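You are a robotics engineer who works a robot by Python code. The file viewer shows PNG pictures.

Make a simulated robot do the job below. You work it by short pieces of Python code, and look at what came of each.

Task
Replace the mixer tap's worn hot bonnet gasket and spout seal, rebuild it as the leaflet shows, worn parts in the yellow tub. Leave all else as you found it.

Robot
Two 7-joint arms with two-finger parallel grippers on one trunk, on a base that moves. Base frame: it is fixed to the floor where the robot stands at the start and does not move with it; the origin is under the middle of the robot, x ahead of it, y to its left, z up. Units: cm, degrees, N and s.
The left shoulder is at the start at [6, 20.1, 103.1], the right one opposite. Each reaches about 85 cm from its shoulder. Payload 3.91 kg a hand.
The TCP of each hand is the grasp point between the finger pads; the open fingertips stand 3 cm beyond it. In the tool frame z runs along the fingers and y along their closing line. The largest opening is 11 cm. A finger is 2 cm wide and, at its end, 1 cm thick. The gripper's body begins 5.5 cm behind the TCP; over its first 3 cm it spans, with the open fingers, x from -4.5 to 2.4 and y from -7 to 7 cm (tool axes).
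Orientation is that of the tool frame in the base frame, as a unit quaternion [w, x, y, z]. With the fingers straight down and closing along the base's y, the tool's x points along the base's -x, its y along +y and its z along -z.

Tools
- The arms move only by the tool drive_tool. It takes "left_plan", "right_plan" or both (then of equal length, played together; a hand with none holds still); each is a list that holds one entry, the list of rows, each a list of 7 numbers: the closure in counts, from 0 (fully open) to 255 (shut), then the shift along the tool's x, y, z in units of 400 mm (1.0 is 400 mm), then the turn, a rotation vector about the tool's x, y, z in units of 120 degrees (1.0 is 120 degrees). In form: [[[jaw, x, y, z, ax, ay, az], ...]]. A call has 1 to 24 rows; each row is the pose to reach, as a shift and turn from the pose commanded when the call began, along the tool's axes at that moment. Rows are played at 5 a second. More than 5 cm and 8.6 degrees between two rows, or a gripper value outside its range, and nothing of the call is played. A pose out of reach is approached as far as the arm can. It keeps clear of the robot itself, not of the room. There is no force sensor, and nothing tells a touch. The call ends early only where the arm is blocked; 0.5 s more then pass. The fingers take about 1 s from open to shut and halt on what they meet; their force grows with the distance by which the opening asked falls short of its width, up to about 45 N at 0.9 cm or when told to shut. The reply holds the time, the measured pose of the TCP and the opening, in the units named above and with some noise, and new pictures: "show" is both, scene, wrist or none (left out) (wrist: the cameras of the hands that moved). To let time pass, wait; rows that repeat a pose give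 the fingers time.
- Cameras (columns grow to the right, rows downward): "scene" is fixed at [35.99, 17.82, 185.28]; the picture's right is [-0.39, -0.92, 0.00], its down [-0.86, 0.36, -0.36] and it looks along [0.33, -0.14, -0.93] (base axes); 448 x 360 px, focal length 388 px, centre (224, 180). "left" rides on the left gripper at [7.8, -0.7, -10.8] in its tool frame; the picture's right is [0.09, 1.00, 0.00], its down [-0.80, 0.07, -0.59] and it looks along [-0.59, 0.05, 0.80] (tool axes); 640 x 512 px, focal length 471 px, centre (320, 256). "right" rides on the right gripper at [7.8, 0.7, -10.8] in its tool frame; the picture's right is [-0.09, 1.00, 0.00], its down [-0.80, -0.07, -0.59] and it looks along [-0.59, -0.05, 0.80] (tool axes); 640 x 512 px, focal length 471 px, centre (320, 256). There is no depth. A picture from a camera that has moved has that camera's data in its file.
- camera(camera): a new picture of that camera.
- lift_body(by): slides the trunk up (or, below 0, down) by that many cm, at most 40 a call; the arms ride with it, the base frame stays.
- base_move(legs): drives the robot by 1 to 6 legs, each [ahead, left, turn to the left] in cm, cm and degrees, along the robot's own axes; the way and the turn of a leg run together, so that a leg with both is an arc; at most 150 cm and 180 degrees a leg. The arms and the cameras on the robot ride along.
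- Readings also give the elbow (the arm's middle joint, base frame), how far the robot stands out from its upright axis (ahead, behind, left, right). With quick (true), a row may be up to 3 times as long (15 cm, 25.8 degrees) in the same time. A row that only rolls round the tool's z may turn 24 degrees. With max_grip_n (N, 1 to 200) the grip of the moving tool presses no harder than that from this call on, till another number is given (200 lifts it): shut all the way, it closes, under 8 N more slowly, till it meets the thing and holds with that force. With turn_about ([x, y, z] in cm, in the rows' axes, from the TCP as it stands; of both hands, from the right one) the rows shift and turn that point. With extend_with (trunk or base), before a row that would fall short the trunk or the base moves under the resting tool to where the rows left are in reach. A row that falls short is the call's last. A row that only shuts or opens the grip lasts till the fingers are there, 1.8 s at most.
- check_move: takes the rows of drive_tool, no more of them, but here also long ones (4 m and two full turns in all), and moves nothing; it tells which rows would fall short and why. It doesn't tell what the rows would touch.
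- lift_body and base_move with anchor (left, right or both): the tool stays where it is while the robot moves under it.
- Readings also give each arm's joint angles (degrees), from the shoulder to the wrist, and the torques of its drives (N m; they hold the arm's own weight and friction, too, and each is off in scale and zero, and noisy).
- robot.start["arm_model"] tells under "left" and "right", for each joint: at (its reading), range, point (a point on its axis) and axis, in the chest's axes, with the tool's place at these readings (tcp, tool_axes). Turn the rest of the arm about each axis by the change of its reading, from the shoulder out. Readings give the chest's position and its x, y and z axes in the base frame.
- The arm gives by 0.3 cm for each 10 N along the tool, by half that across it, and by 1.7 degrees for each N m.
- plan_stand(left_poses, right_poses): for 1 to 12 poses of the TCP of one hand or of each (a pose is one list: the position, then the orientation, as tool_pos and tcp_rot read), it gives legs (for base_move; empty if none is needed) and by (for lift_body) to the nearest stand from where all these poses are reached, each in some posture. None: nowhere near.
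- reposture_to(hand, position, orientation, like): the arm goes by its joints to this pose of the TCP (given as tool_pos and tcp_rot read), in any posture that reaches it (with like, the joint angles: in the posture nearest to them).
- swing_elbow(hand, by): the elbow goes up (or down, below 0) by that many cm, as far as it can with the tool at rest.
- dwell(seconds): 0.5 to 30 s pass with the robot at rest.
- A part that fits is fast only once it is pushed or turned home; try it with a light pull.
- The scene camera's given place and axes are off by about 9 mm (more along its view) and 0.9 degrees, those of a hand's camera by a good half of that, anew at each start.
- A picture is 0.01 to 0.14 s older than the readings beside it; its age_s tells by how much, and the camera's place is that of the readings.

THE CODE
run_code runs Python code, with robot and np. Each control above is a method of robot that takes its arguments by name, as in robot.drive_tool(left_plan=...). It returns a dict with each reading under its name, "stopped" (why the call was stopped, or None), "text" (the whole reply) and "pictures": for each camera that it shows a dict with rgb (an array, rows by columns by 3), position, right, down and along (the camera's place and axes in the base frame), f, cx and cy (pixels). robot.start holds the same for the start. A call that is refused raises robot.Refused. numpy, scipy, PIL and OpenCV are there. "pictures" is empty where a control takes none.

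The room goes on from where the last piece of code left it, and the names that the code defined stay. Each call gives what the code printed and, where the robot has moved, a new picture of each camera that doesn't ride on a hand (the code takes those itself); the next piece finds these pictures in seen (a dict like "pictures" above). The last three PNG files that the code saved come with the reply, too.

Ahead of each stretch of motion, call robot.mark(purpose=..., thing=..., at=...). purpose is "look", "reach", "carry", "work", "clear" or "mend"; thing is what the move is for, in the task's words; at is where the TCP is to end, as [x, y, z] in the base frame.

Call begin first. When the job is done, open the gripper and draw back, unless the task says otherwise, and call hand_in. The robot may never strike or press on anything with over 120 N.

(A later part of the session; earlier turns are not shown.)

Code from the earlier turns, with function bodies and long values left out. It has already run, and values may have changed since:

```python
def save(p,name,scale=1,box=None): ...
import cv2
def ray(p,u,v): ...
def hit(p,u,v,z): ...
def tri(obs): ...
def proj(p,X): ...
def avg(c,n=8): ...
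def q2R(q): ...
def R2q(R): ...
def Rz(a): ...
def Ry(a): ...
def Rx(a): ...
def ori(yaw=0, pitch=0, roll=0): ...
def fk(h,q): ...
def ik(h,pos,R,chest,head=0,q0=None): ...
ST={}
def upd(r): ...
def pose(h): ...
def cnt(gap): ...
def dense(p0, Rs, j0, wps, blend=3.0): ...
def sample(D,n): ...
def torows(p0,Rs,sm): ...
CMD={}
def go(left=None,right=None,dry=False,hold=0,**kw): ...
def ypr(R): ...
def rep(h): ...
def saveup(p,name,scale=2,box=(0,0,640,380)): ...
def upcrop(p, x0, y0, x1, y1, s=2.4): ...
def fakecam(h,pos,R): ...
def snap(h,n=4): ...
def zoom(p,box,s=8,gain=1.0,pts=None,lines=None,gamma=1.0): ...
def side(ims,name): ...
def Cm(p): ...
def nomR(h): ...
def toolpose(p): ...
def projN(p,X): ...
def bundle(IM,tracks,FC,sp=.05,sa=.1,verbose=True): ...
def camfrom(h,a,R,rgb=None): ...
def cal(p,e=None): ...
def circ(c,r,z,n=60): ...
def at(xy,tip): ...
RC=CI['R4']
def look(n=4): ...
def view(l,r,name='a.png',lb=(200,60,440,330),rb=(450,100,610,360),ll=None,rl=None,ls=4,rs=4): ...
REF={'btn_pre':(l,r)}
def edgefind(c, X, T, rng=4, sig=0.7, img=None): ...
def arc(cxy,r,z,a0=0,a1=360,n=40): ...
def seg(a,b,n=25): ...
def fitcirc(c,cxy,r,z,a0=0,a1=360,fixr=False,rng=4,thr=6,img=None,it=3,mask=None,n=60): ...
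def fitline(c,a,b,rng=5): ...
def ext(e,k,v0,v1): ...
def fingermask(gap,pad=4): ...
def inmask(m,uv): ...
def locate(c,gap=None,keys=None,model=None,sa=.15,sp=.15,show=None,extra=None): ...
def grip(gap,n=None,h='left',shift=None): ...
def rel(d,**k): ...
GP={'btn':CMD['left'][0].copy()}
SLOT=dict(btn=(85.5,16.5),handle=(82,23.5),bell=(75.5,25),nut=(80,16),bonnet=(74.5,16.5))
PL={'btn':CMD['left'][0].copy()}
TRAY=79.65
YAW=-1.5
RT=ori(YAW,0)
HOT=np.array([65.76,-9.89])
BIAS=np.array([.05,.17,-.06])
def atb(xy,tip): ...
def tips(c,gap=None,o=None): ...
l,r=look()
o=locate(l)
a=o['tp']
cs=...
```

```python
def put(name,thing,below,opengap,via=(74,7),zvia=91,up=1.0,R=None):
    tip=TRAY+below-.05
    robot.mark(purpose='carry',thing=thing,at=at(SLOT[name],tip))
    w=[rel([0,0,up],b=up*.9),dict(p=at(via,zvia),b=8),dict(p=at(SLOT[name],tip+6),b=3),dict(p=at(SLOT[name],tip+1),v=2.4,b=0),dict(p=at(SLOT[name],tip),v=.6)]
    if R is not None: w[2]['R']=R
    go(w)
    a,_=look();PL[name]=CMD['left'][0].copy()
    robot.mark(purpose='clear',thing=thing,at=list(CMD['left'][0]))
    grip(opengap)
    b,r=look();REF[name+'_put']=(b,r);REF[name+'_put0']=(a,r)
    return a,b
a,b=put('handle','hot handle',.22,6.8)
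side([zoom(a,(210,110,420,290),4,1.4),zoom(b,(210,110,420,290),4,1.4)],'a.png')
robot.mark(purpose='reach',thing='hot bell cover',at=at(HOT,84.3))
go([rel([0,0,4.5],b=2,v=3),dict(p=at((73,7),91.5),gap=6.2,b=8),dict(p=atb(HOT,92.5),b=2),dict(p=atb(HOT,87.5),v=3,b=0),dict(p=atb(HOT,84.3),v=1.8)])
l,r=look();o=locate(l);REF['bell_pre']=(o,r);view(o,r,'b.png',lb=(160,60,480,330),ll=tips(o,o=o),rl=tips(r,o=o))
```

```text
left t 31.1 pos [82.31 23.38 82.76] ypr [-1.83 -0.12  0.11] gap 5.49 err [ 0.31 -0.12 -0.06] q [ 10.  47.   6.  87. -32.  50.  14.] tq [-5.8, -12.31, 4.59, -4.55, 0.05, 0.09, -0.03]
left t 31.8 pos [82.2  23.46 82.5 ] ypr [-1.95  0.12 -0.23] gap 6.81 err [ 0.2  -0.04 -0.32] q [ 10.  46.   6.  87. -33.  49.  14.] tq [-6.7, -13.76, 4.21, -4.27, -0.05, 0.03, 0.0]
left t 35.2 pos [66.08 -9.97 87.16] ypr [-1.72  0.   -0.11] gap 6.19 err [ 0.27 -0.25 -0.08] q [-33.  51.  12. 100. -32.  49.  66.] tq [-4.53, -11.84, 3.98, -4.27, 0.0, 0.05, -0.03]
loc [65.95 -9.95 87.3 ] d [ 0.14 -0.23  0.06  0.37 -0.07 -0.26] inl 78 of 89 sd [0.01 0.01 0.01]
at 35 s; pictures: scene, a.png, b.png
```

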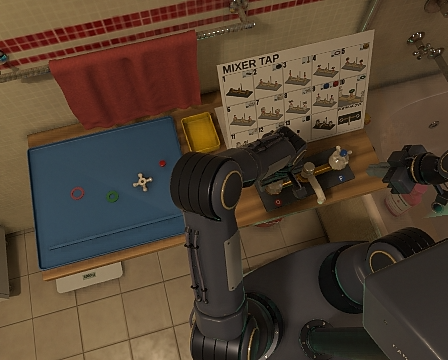

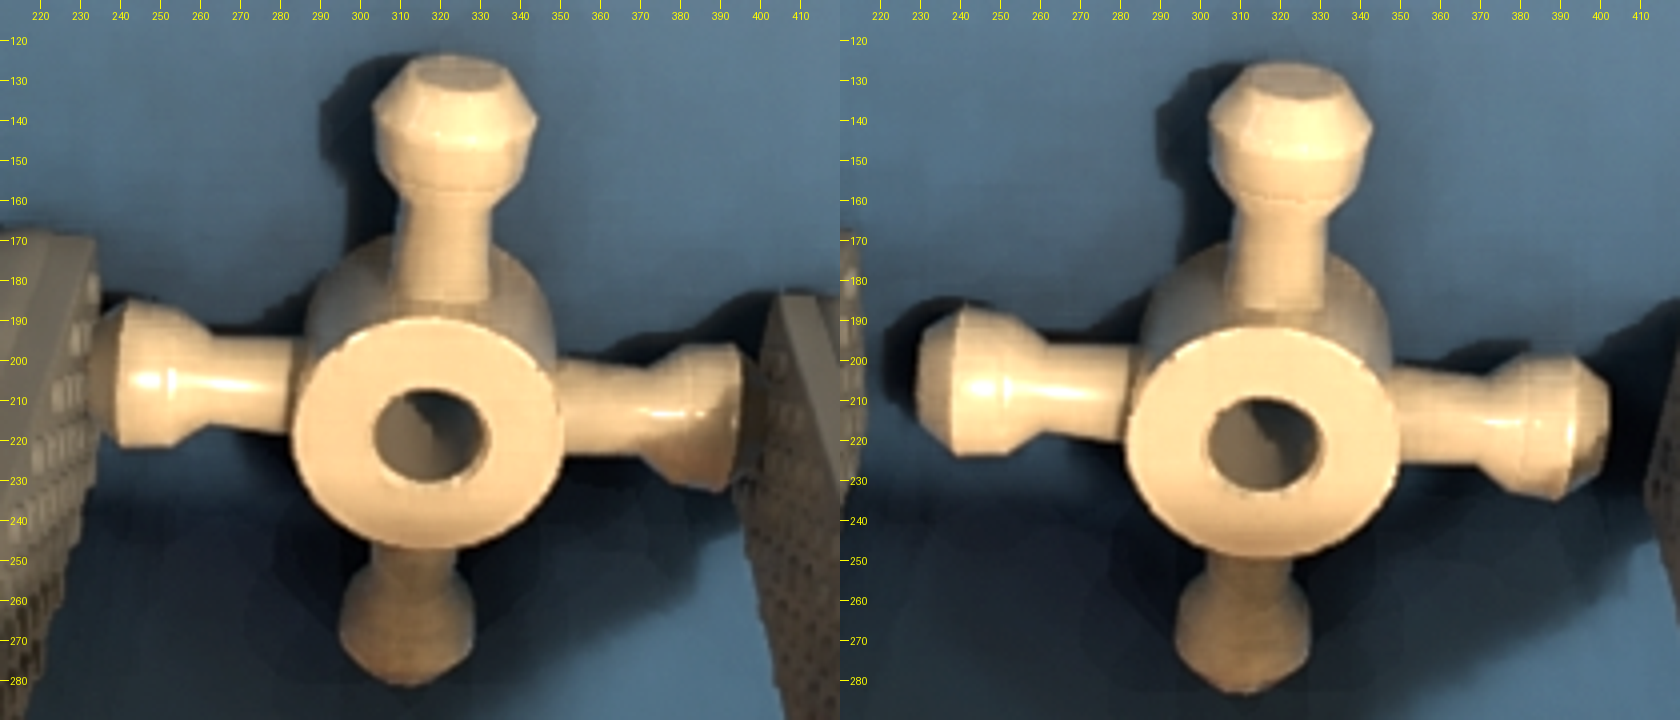

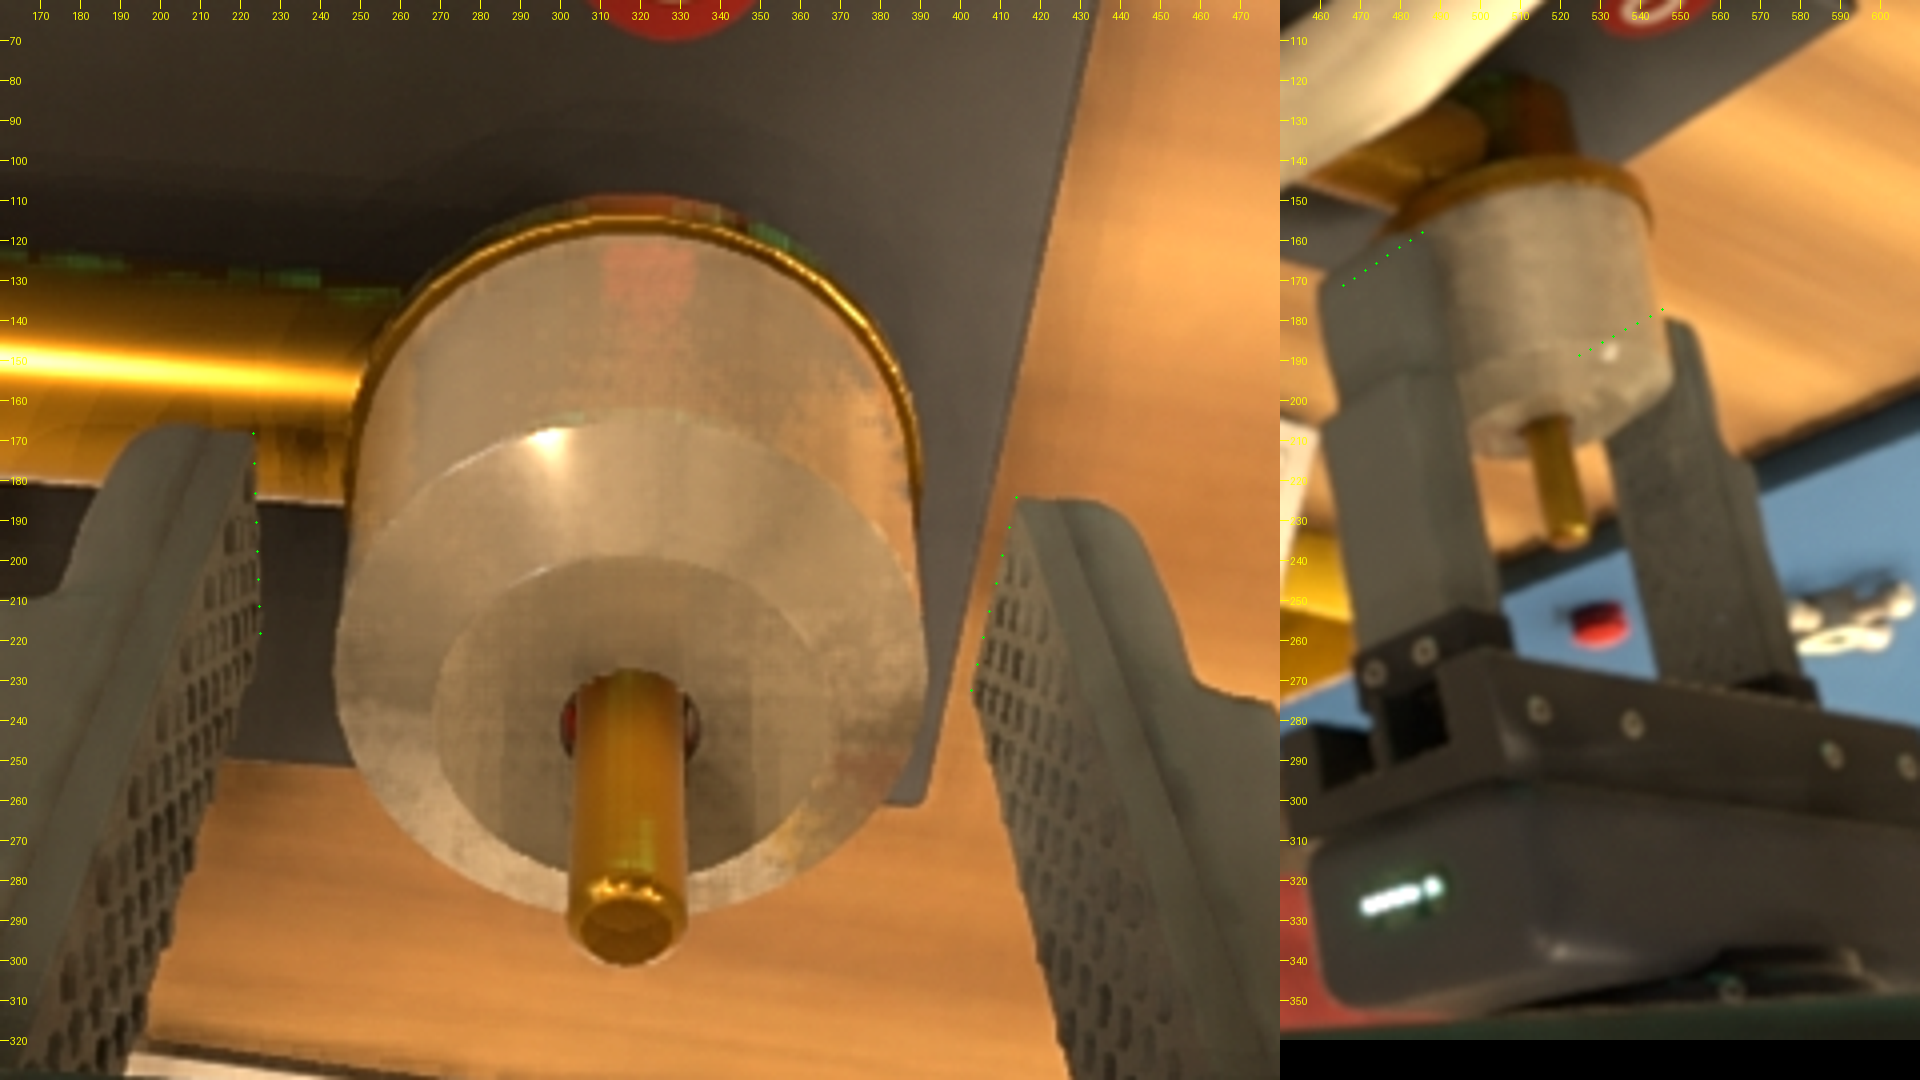

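```python
TRAY=79.73
grip(0,25,shift=[-.14,.02,0])
l,r=look();o=locate(l);REF['bell_g']=(o,r);GP['bell']=CMD['left'][0].copy();print(fitcirc(o,HOT,1.45,87.1,0,360,rng=4),fitcirc(o,HOT,2.2,86.55,-100,100,rng=4))
robot.mark(purpose='work',thing='hot bell cover',at=list(CMD['left'][0]+[0,0,6.8]))
go([rel([0,0,1.0],v=.5,b=0),rel([.03,.03,6.8],v=1.4)])
l,r=look();o=locate(l);REF['bell_up']=(o,r);view(o,r,'b.png')
```

```text
left t 36.7 pos [65.88 -9.84 87.16] ypr [-1.83  0.11  0.  ] gap 4.65 err [ 0.21 -0.14 -0.08] q [-33.  50.  12. 101. -32.  48.  66.] tq [-4.57, -10.21, 4.83, -4.56, 0.23, 0.09, -0.02]
loc [65.8  -9.9  87.35] d [ 0.13 -0.2   0.11  0.4  -0.14 -0.27] inl 72 of 85 sd [0.01 0.01 0.01]
(array([65.73, -9.91,  1.44]), 0.13, 45) (array([65.77, -9.9 ,  2.25]), 0.18, 49)
left t 38.8 pos [65.92 -9.78 93.82] ypr [-1.83 -0.    0.  ] gap 4.65 err [ 0.22 -0.11 -0.22] q [-33.  43.  16.  98. -29.  59.  64.] tq [-4.81, -10.38, 4.11, -5.42, -0.05, 0.02, 0.01]
loc [65.73 -9.85 94.05] d [ 0.03 -0.18  0.01  0.05 -0.16 -0.36] inl 80 of 91 sd [0.02 0.02 0.01]
at 39 s; pictures: scene, b.png
```

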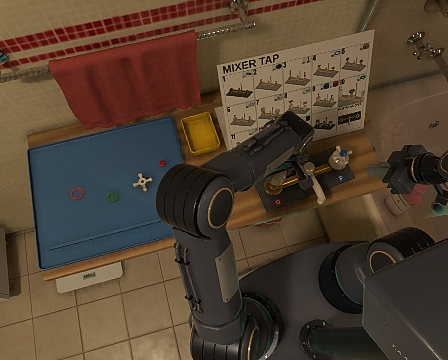

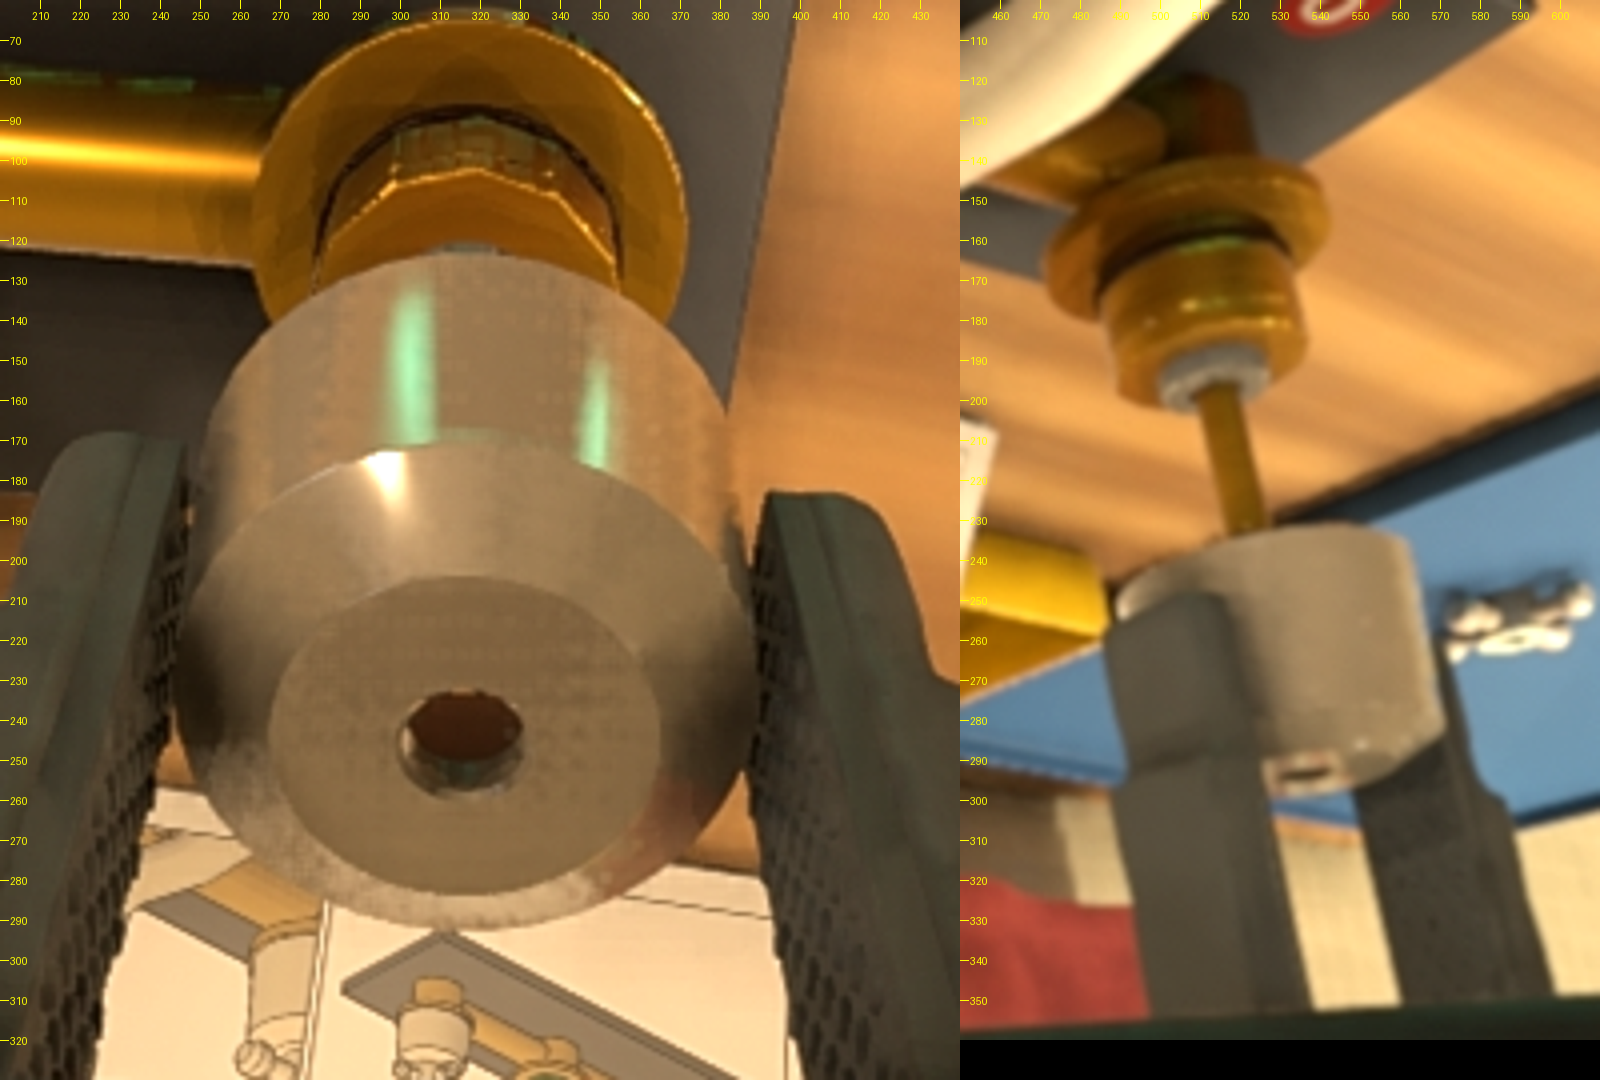

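```python
cs=[circ(HOT,2.55,83.4),circ(HOT,1.75,83.4),circ(HOT,1.7,83.75),circ(HOT,1.7,85.7),circ(HOT,.92,85.7,30),circ(HOT,.92,86.25,30),circ(HOT,2.35,83.4+6.7)]
view(o,r,lb=(255,55,385,150),rb=(465,130,575,260),ll=[projN(o,c) for c in cs],rl=[projN(r,c) for c in cs],ls=7,rs=9)
```

```text
at 39 s; pictures: a.png
```

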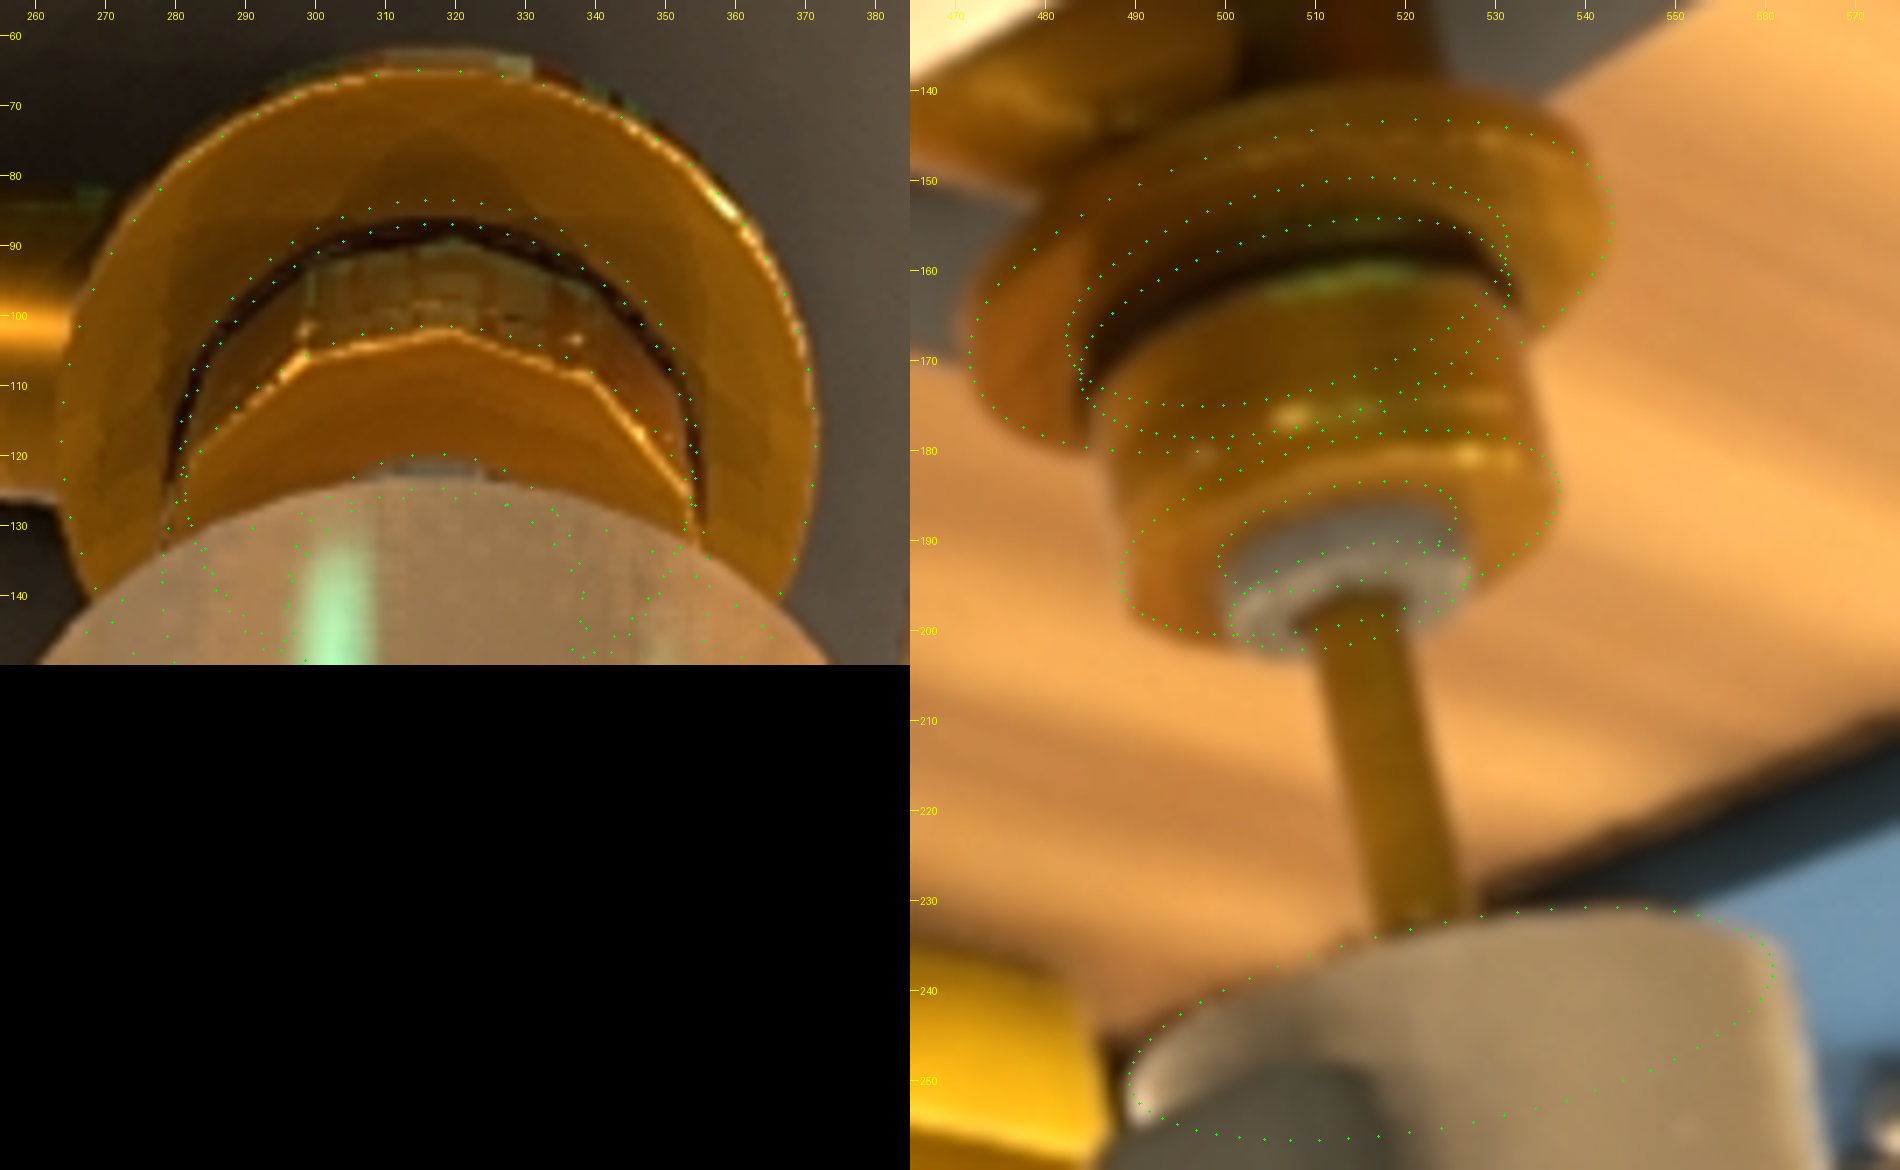

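```python
a,b=put('bell','hot bell cover',.9,6.0,zvia=91.5)
side([zoom(a,(210,110,420,310),4,1.2),zoom(b,(210,110,420,310),4,1.2)],'a.png')
BIAS=np.array([-.08,.2,-.1])
robot.mark(purpose='reach',thing='white stem ring',at=at(HOT,86.05))
go([rel([0,0,5.5],b=1.5,v=3),dict(p=at((71,7),91.5),gap=3.2,b=8),dict(p=atb(HOT,92.5),b=2),dict(p=atb(HOT,88.5),v=3,b=0),dict(p=atb(HOT,86.1),v=1.5)])
l,r=look();o=locate(l);REF['nut_pre']=(o,r)
print(fitcirc(o,HOT,.92,86.35,-130,130,rng=4))
view(o,r,'b.png',lb=(230,100,410,320),rb=(465,130,575,260),ls=5,rs=8,ll=tips(o,o=o),rl=tips(r,o=o))
```

```text
left t 42.5 pos [75.54 24.82 83.35] ypr [-1.83  0.   -0.11] gap 4.65 err [ 0.04 -0.18 -0.23] q [ 12.  38.   5. 102. -35.  43.  16.] tq [-6.13, -11.45, 4.11, -4.44, -0.03, 0.21, 0.03]
left t 43.5 pos [75.49 24.78 83.32] ypr [-1.83  0.   -0.11] gap 6.06 err [-0.01 -0.22 -0.26] q [ 12.  38.   5. 102. -35.  43.  16.] tq [-5.01, -11.08, 3.82, -3.94, -0.1, 0.07, 0.03]
left t 46.8 pos [65.67 -9.98 88.83] ypr [-1.72 -0.11 -0.23] gap 3.23 err [-0.01 -0.29 -0.17] q [-32.  49.  14. 100. -32.  51.  66.] tq [-4.71, -11.58, 4.49, -4.55, 0.02, 0.06, -0.03]
loc [65.68 -9.96 88.96] d [-0.   -0.27 -0.04 -0.01 -0.05 -0.01] inl 83 of 100 sd [0.01 0.01 0.01]
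(array([65.74, -9.89,  0.95]), 0.14, 47)
at 47 s; pictures: scene, a.png, b.png
```

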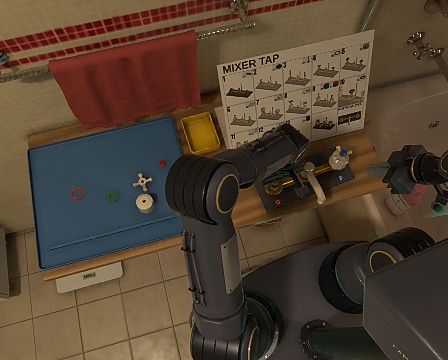

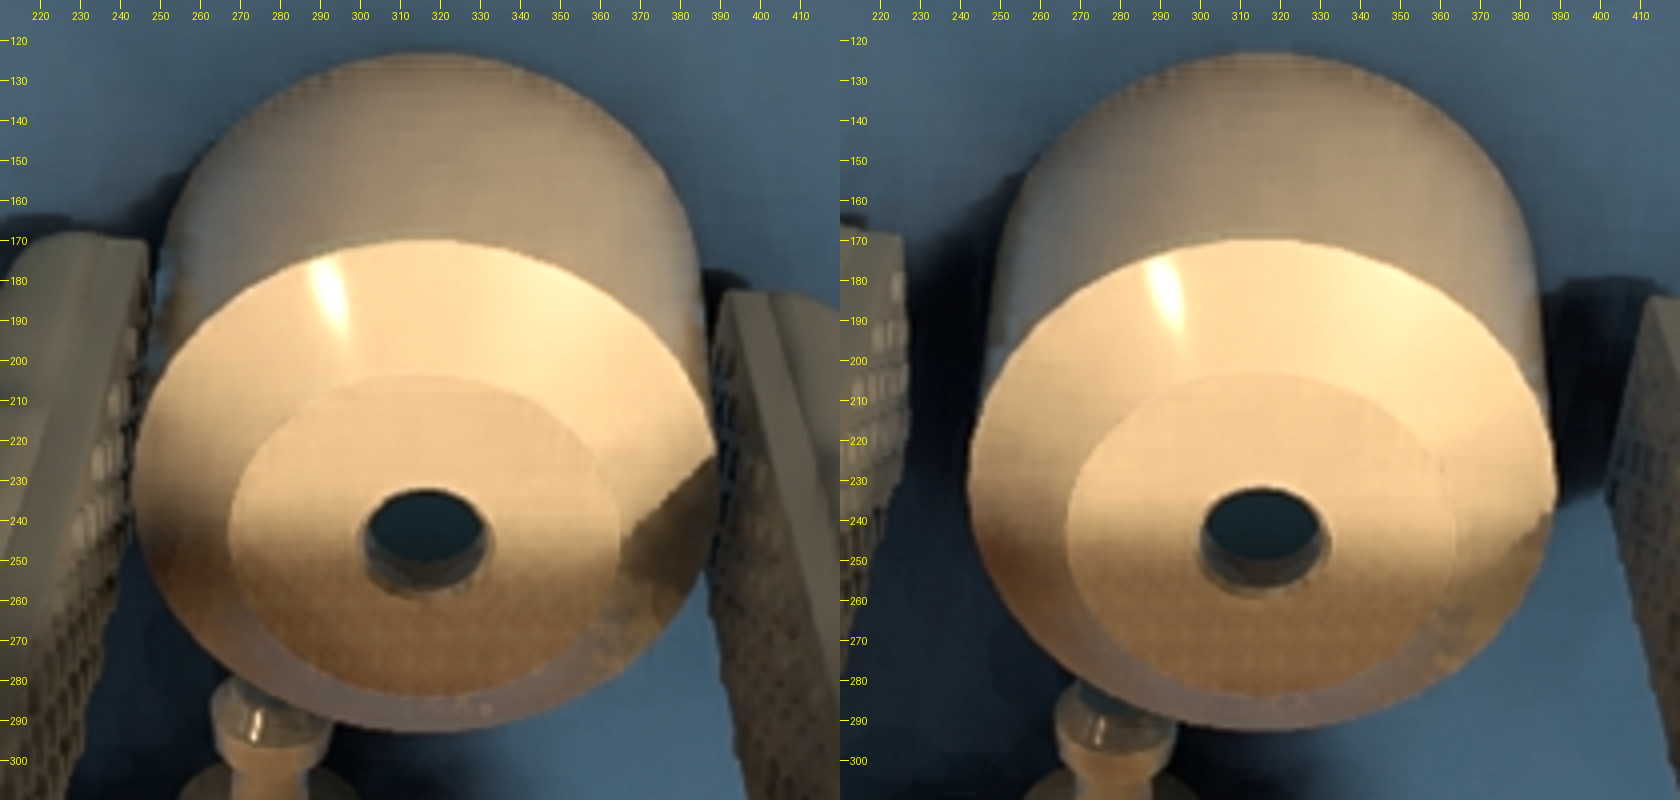

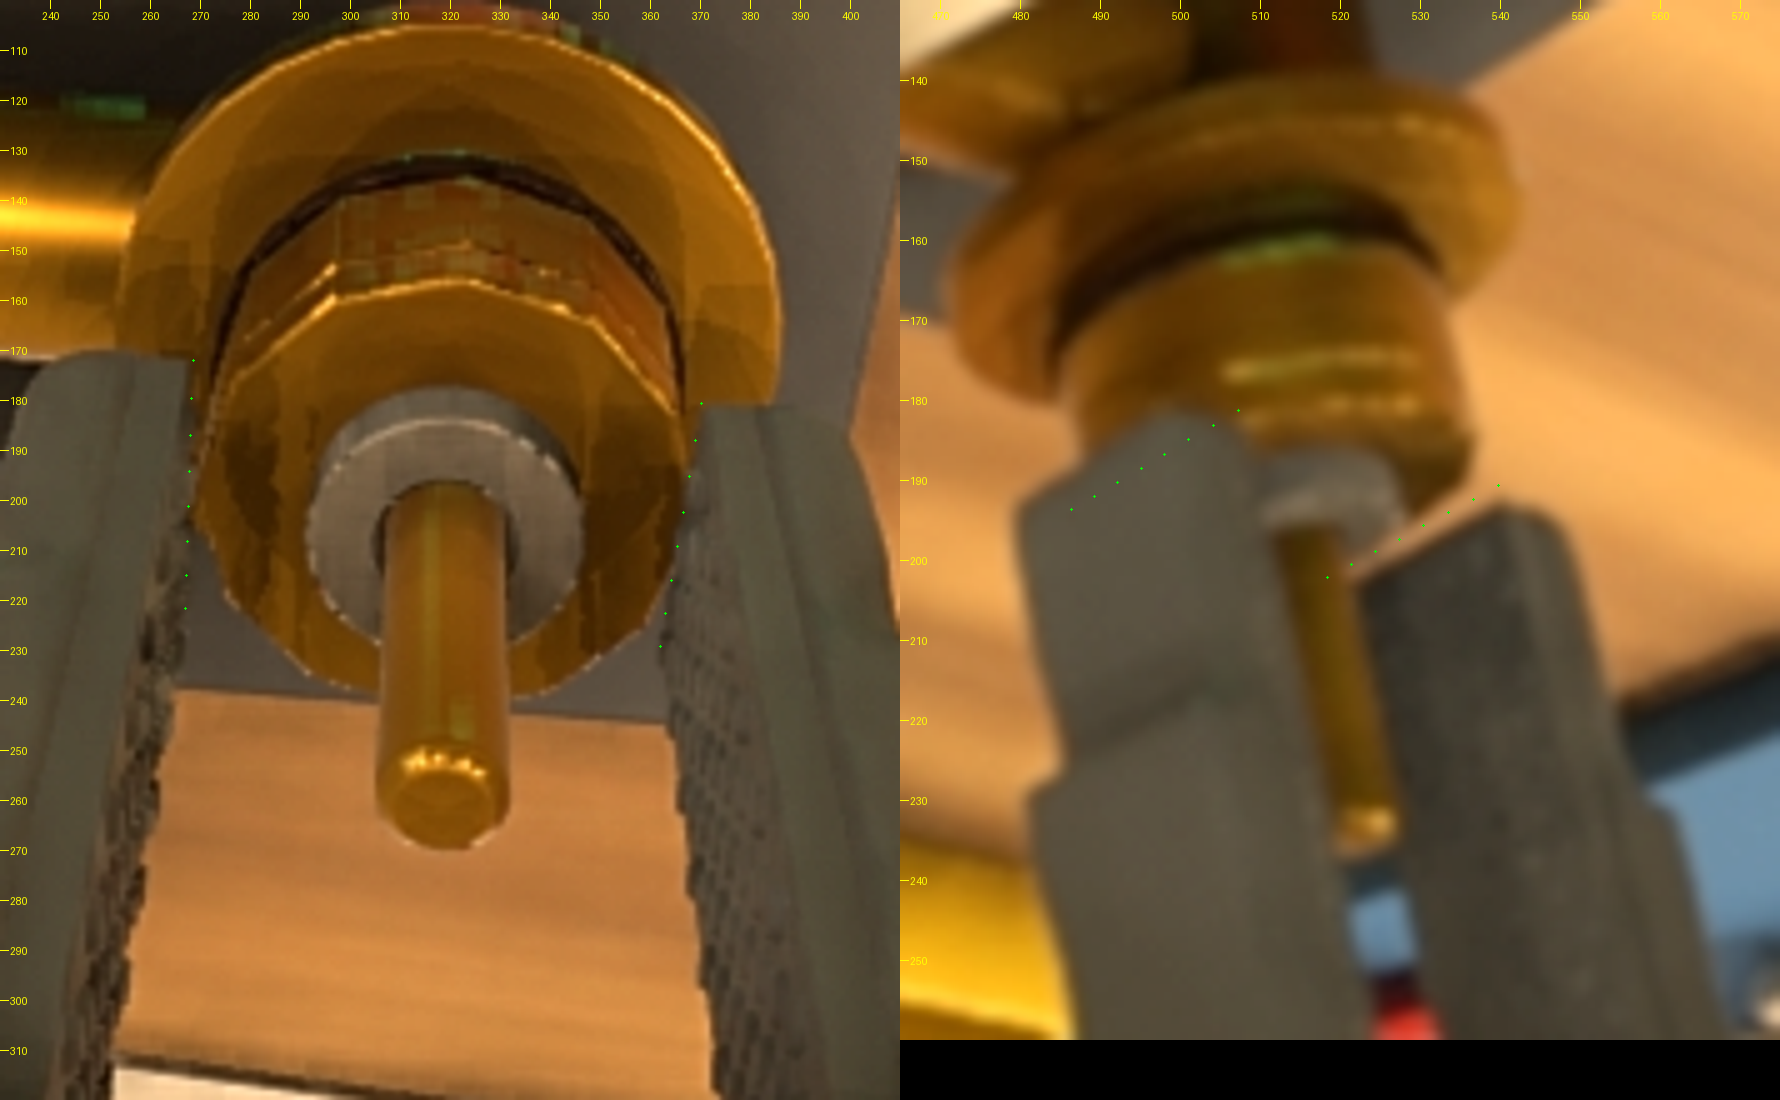

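```python
def shiftimg(a,b,box):
    x0,y0,x1,y1=box;A=cv2.cvtColor(a['rgb'],cv2.COLOR_RGB2GRAY).astype(np.float32);B=cv2.cvtColor(b['rgb'],cv2.COLOR_RGB2GRAY).astype(np.float32)
    s=8;m=cv2.matchTemplate(B[y0-s:y1+s,x0-s:x1+s],A[y0:y1,x0:x1],cv2.TM_CCOEFF_NORMED);j,i=np.unravel_index(m.argmax(),m.shape)
    if i in(0,2*s) or j in(0,2*s): return np.array([i-s,j-s,-1.])
    dx=.5*(m[j,i-1]-m[j,i+1])/(m[j,i-1]-2*m[j,i]+m[j,i+1]);dy=.5*(m[j-1,i]-m[j+1,i])/(m[j-1,i]-2*m[j,i]+m[j+1,i])
    return np.array([i-s+dx,j-s+dy,m[j,i]])
for k in('btn_pre','handle_pre','bell_pre','bell_up','nut_pre'): print(k,shiftimg(RC,REF[k][1],(525,82,598,112)),shiftimg(RC,REF[k][1],(235,150,285,195)))
print('stem',tri([(o,318.3,261.3),(r,522.6,234.8)]))
print('tip corner',tri([(o,362.5,229.5),(r,522,203)]),o['tp']+o['tR']@[-.97,1.69,3])
print('tip corner',tri([(o,370.3,181),(r,540.3,193.3)]),o['tp']+o['tR']@[.97,1.69,3])
```

```text
btn_pre [0.74 0.89 0.99] [0.76 1.66 0.98]
handle_pre [0.26 0.8  0.99] [0.42 0.88 0.97]
bell_pre [0.85 0.32 0.98] [0.58 0.91 0.96]
bell_up [0.17 0.69 0.99] [0.34 0.72 0.97]
nut_pre [0.14 0.76 0.99] [0.28 1.02 0.97]
stem (array([65.69, -9.91, 89.36]), [0.01834861163085246, 0.01834861163084434])
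tip corner (array([66.48, -8.29, 86.19]), [0.06528873045274937, 0.06528873045273903]) [66.7  -8.3  85.96]
tip corner (array([64.69, -8.29, 86.19]), [0.04065947654126251, 0.04065947654128059]) [64.76 -8.25 85.96]
at 47 s; pictures: none, as the robot has not moved
```

```python
grip(0,15,shift=[.06,.05,-.12])
l,r=look();o=locate(l);REF['nut_g']=(o,r);GP['nut']=CMD['left'][0].copy();print(fitcirc(o,HOT,.94,86.35,110,250,rng=4))
view(o,r,'a.png',lb=(230,100,410,320),rb=(465,130,575,260),ls=4,rs=6)
robot.mark(purpose='work',thing='white stem ring',at=list(CMD['left'][0]+[0,0,4.3]))
go([rel([0,0,.8],v=.5,b=0),rel([.0,.0,4.3],v=1.1)])
l,r=look();o=locate(l);REF['nut_up']=(o,r);view(o,r,'b.png',lb=(230,60,410,280),rb=(465,130,575,280),ls=4,rs=6)
```

```text
left t 49.3 pos [65.78 -9.85 88.77] ypr [-1.72 -0.12  0.11] gap 1.83 err [ 0.04 -0.21 -0.11] q [-33.  49.  14. 100. -32.  51.  66.] tq [-3.73, -11.01, 3.72, -4.01, -0.21, 0.16, 0.01]
loc [65.72 -9.89 88.9 ] d [-0.02 -0.25  0.02  0.12 -0.14 -0.12] inl 85 of 102 sd [0.01 0.01 0.01]
(array([65.75, -9.88,  0.99]), 0.23, 58)
left t 51.1 pos [65.84 -9.87 92.86] ypr [-1.72 -0.12  0.11] gap 1.83 err [ 0.1  -0.23 -0.32] q [-33.  44.  15.  98. -29.  57.  64.] tq [-4.57, -10.61, 4.3, -5.41, 0.08, 0.22, -0.03]
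loc [65.74 -9.82 93.14] d [ 0.   -0.18 -0.04  0.04 -0.04 -0.23] inl 84 of 97 sd [0.02 0.02 0.01]
at 51 s; pictures: scene, a.png, b.png
```

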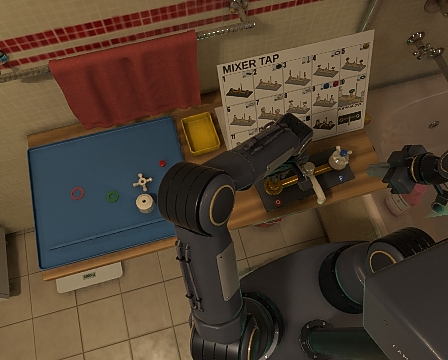

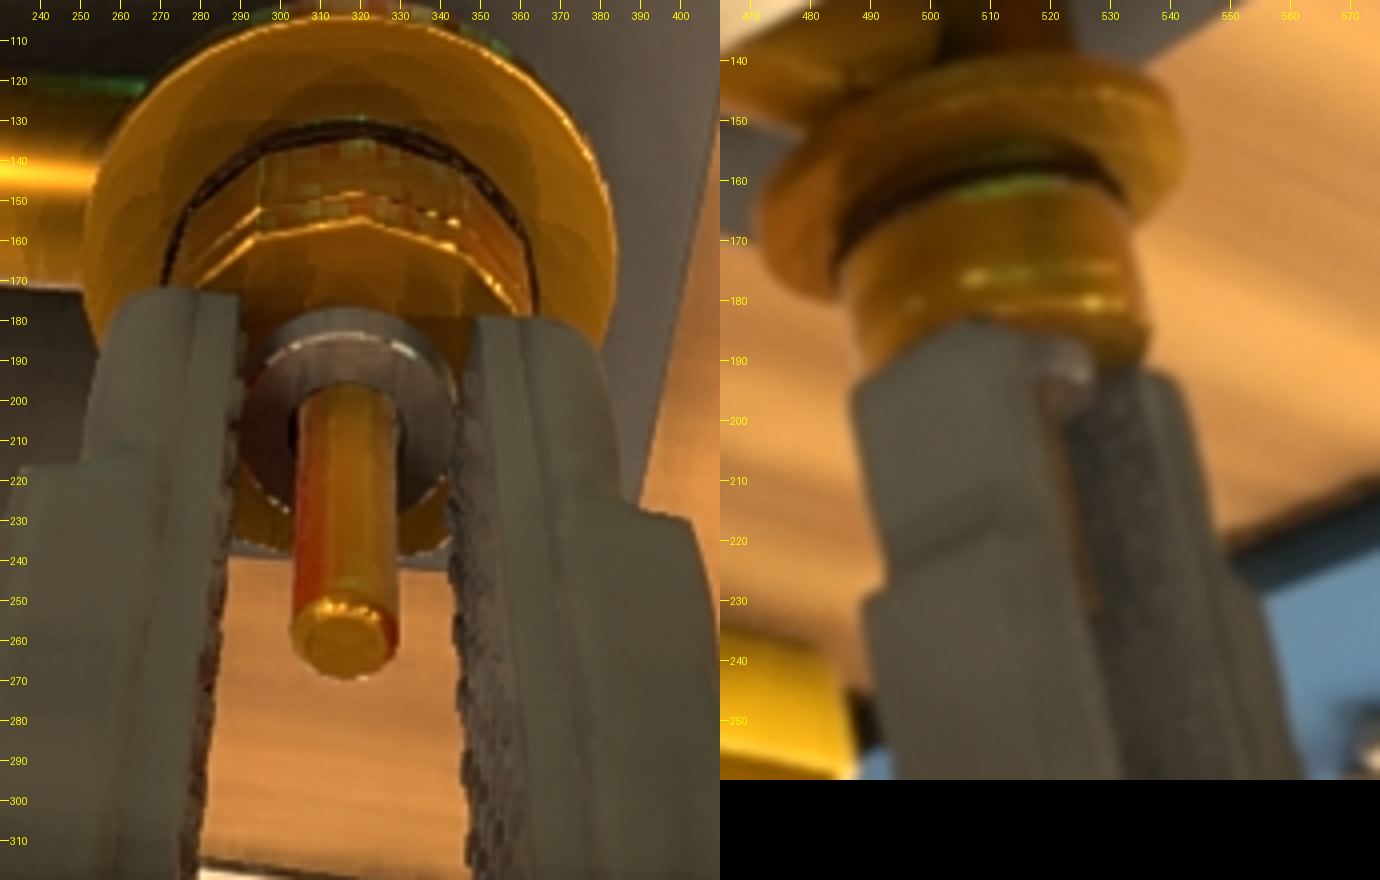

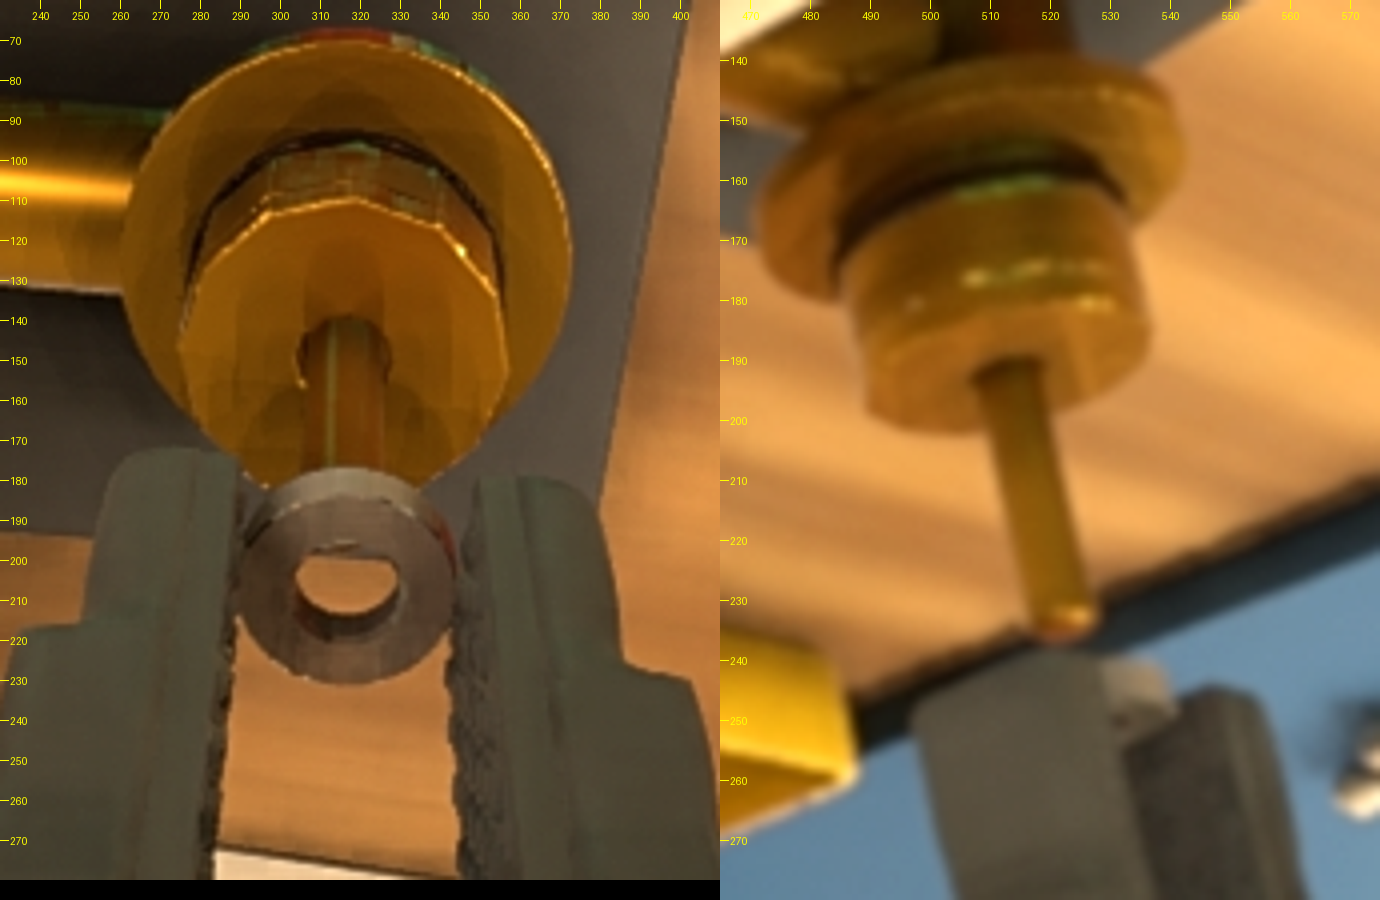

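```python
a,b=put('nut','white stem ring',.07,3.0,zvia=90.5)
side([zoom(a,(250,150,390,260),6,1.3),zoom(b,(250,150,390,260),6,1.3)],'a.png')
BIAS=np.array([-.05,.22,-.05])
robot.mark(purpose='reach',thing='hot bonnet',at=at(HOT,84.5))
go([rel([0,0,4.5],b=2,v=3),dict(p=at((72,5),91.5),gap=5.0,b=7),dict(p=atb(HOT,92.5),b=2),dict(p=atb(HOT,87.5),v=3,b=0),dict(p=atb(HOT,84.5),v=1.6)])
l,r=look();o=locate(l);REF['bonnet_pre']=(o,r)
print(fitcirc(o,HOT,1.68,85.85,0,360,rng=4))
view(o,r,'b.png',lb=(210,100,430,320),rb=(465,130,575,260),ls=4,rs=7,ll=tips(o,o=o),rl=tips(r,o=o))
```

```text
left t 53.8 pos [80.21 15.9  82.53] ypr [-1.72 -0.12  0.11] gap 1.83 err [ 0.21 -0.1  -0.22] q [  2.  47.   7.  92. -35.  47.  27.] tq [-6.58, -12.01, 3.94, -4.29, -0.02, 0.13, 0.04]
left t 54.9 pos [80.14 15.8  82.51] ypr [-1.72 -0.23  0.11] gap 3.0 err [ 0.14 -0.2  -0.24] q [  2.  47.   7.  93. -35.  47.  27.] tq [-6.52, -12.64, 4.67, -4.05, 0.06, 0.23, -0.03]
left t 57.9 pos [65.77 -9.94 87.43] ypr [-1.6  -0.23  0.11] gap 5.0 err [ 0.06 -0.27 -0.02] q [-33.  50.  13. 101. -33.  49.  67.] tq [-5.05, -11.64, 3.95, -4.17, -0.09, 0.04, 0.0]
loc [65.65 -9.81 87.52] d [-0.06 -0.14  0.07  0.09  0.03  0.12] inl 77 of 91 sd [0.01 0.01 0.01]
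(array([65.7 , -9.87,  1.68]), 0.56, 50)
at 58 s; pictures: scene, a.png, b.png
```

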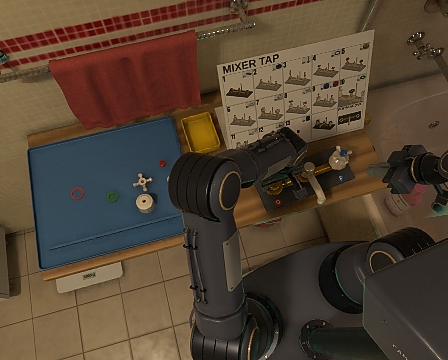

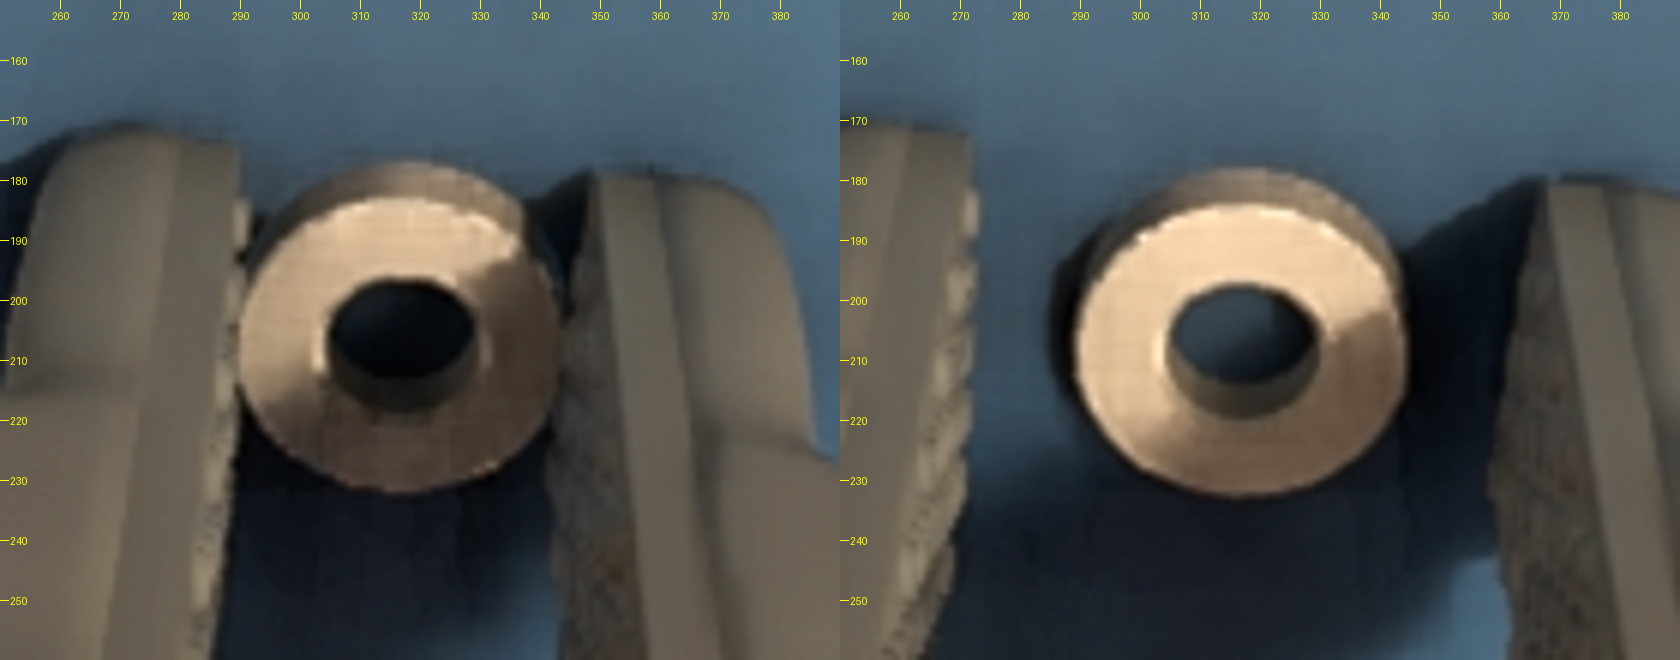

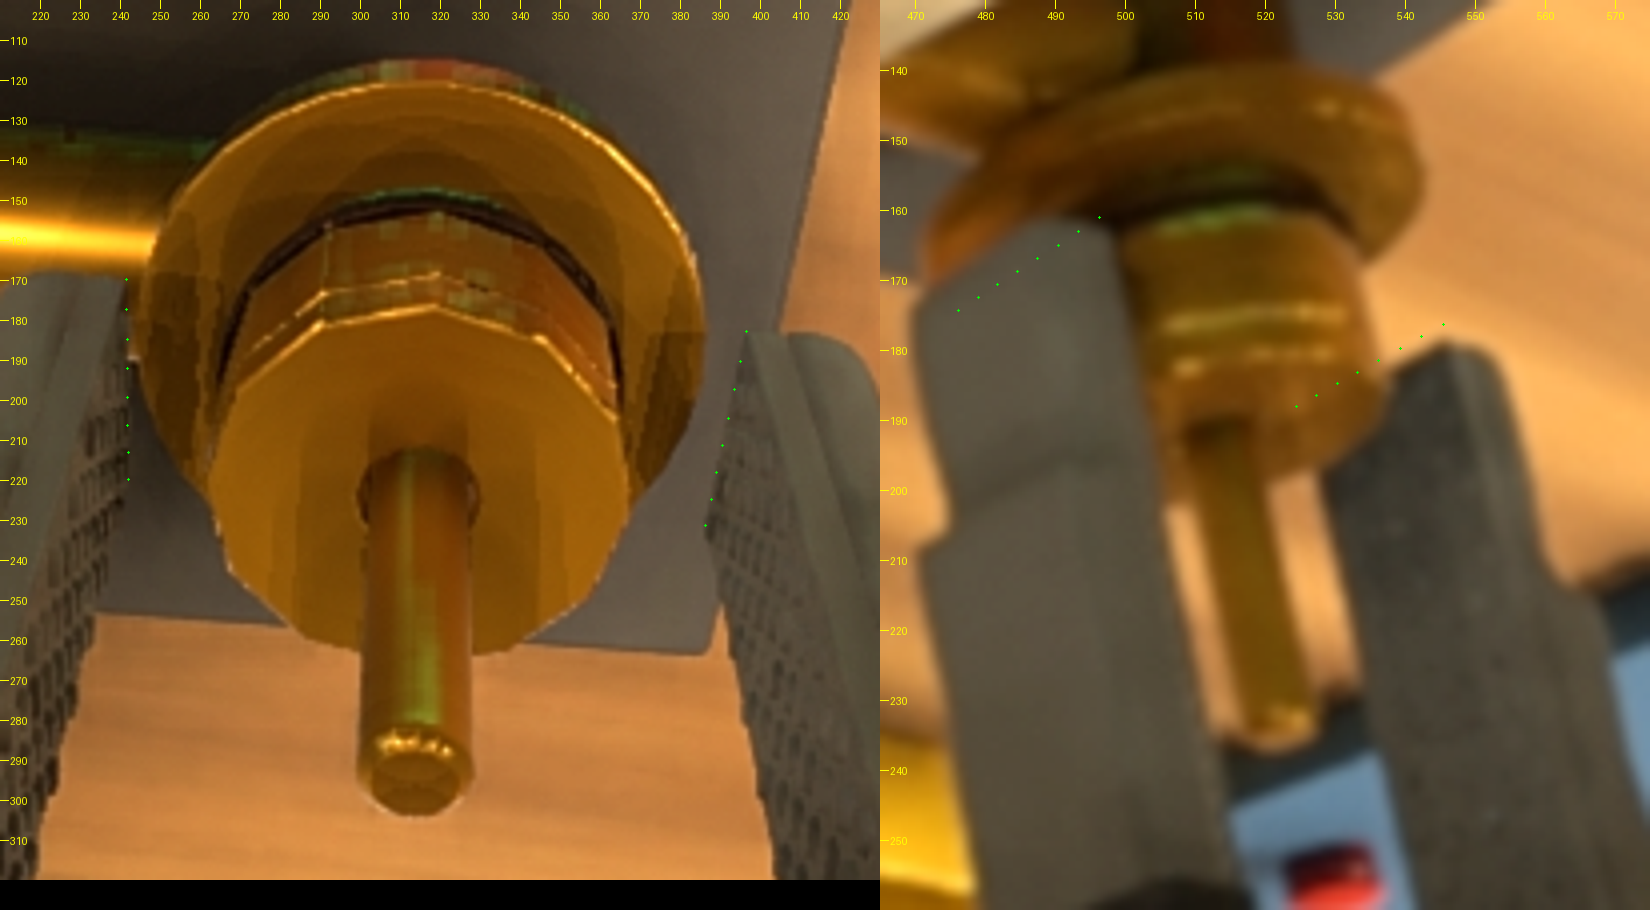

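```python
grip(0,35,shift=[.08,-.06,0])
l,r=look();o=locate(l);REF['bonnet_g']=(o,r);GP['bonnet']=CMD['left'][0].copy()
view(o,r,'a.png',lb=(230,100,410,320),rb=(465,130,575,260),ls=4,rs=6)
robot.mark(purpose='work',thing='hot bonnet',at=list(CMD['left'][0]+[0,0,6.]))
go([rel([0,0,1.3],v=.4)])
l,r=look();o=locate(l);view(o,r,'b.png',lb=(230,80,410,300),rb=(465,130,575,280),ls=4,rs=6)
```

```text
left t 59.6 pos [65.88 -9.93 87.38] ypr [-1.6  -0.    0.11] gap 3.42 err [ 0.09 -0.2  -0.07] q [-33.  50.  12. 100. -33.  49.  67.] tq [-4.44, -10.06, 4.96, -4.52, 0.34, -0.11, -0.01]
loc [65.81 -9.88 87.56] d [ 0.02 -0.15  0.11  0.13 -0.19  0.08] inl 77 of 90 sd [0.01 0.01 0.01]
left t 60.9 pos [65.82 -9.81 88.1 ] ypr [-1.6  -0.23 -0.12] gap 3.44 err [ 0.03 -0.08 -0.65] q [-33.  49.  13. 100. -32.  50.  66.] tq [-7.18, -17.19, 8.45, -8.81, 0.25, -0.03, 0.03]
loc [65.77 -9.89 88.31] d [-0.02 -0.16 -0.44 -0.   -0.02  0.04] inl 77 of 94 sd [0.01 0.01 0.01]
at 61 s; pictures: scene, a.png, b.png
```

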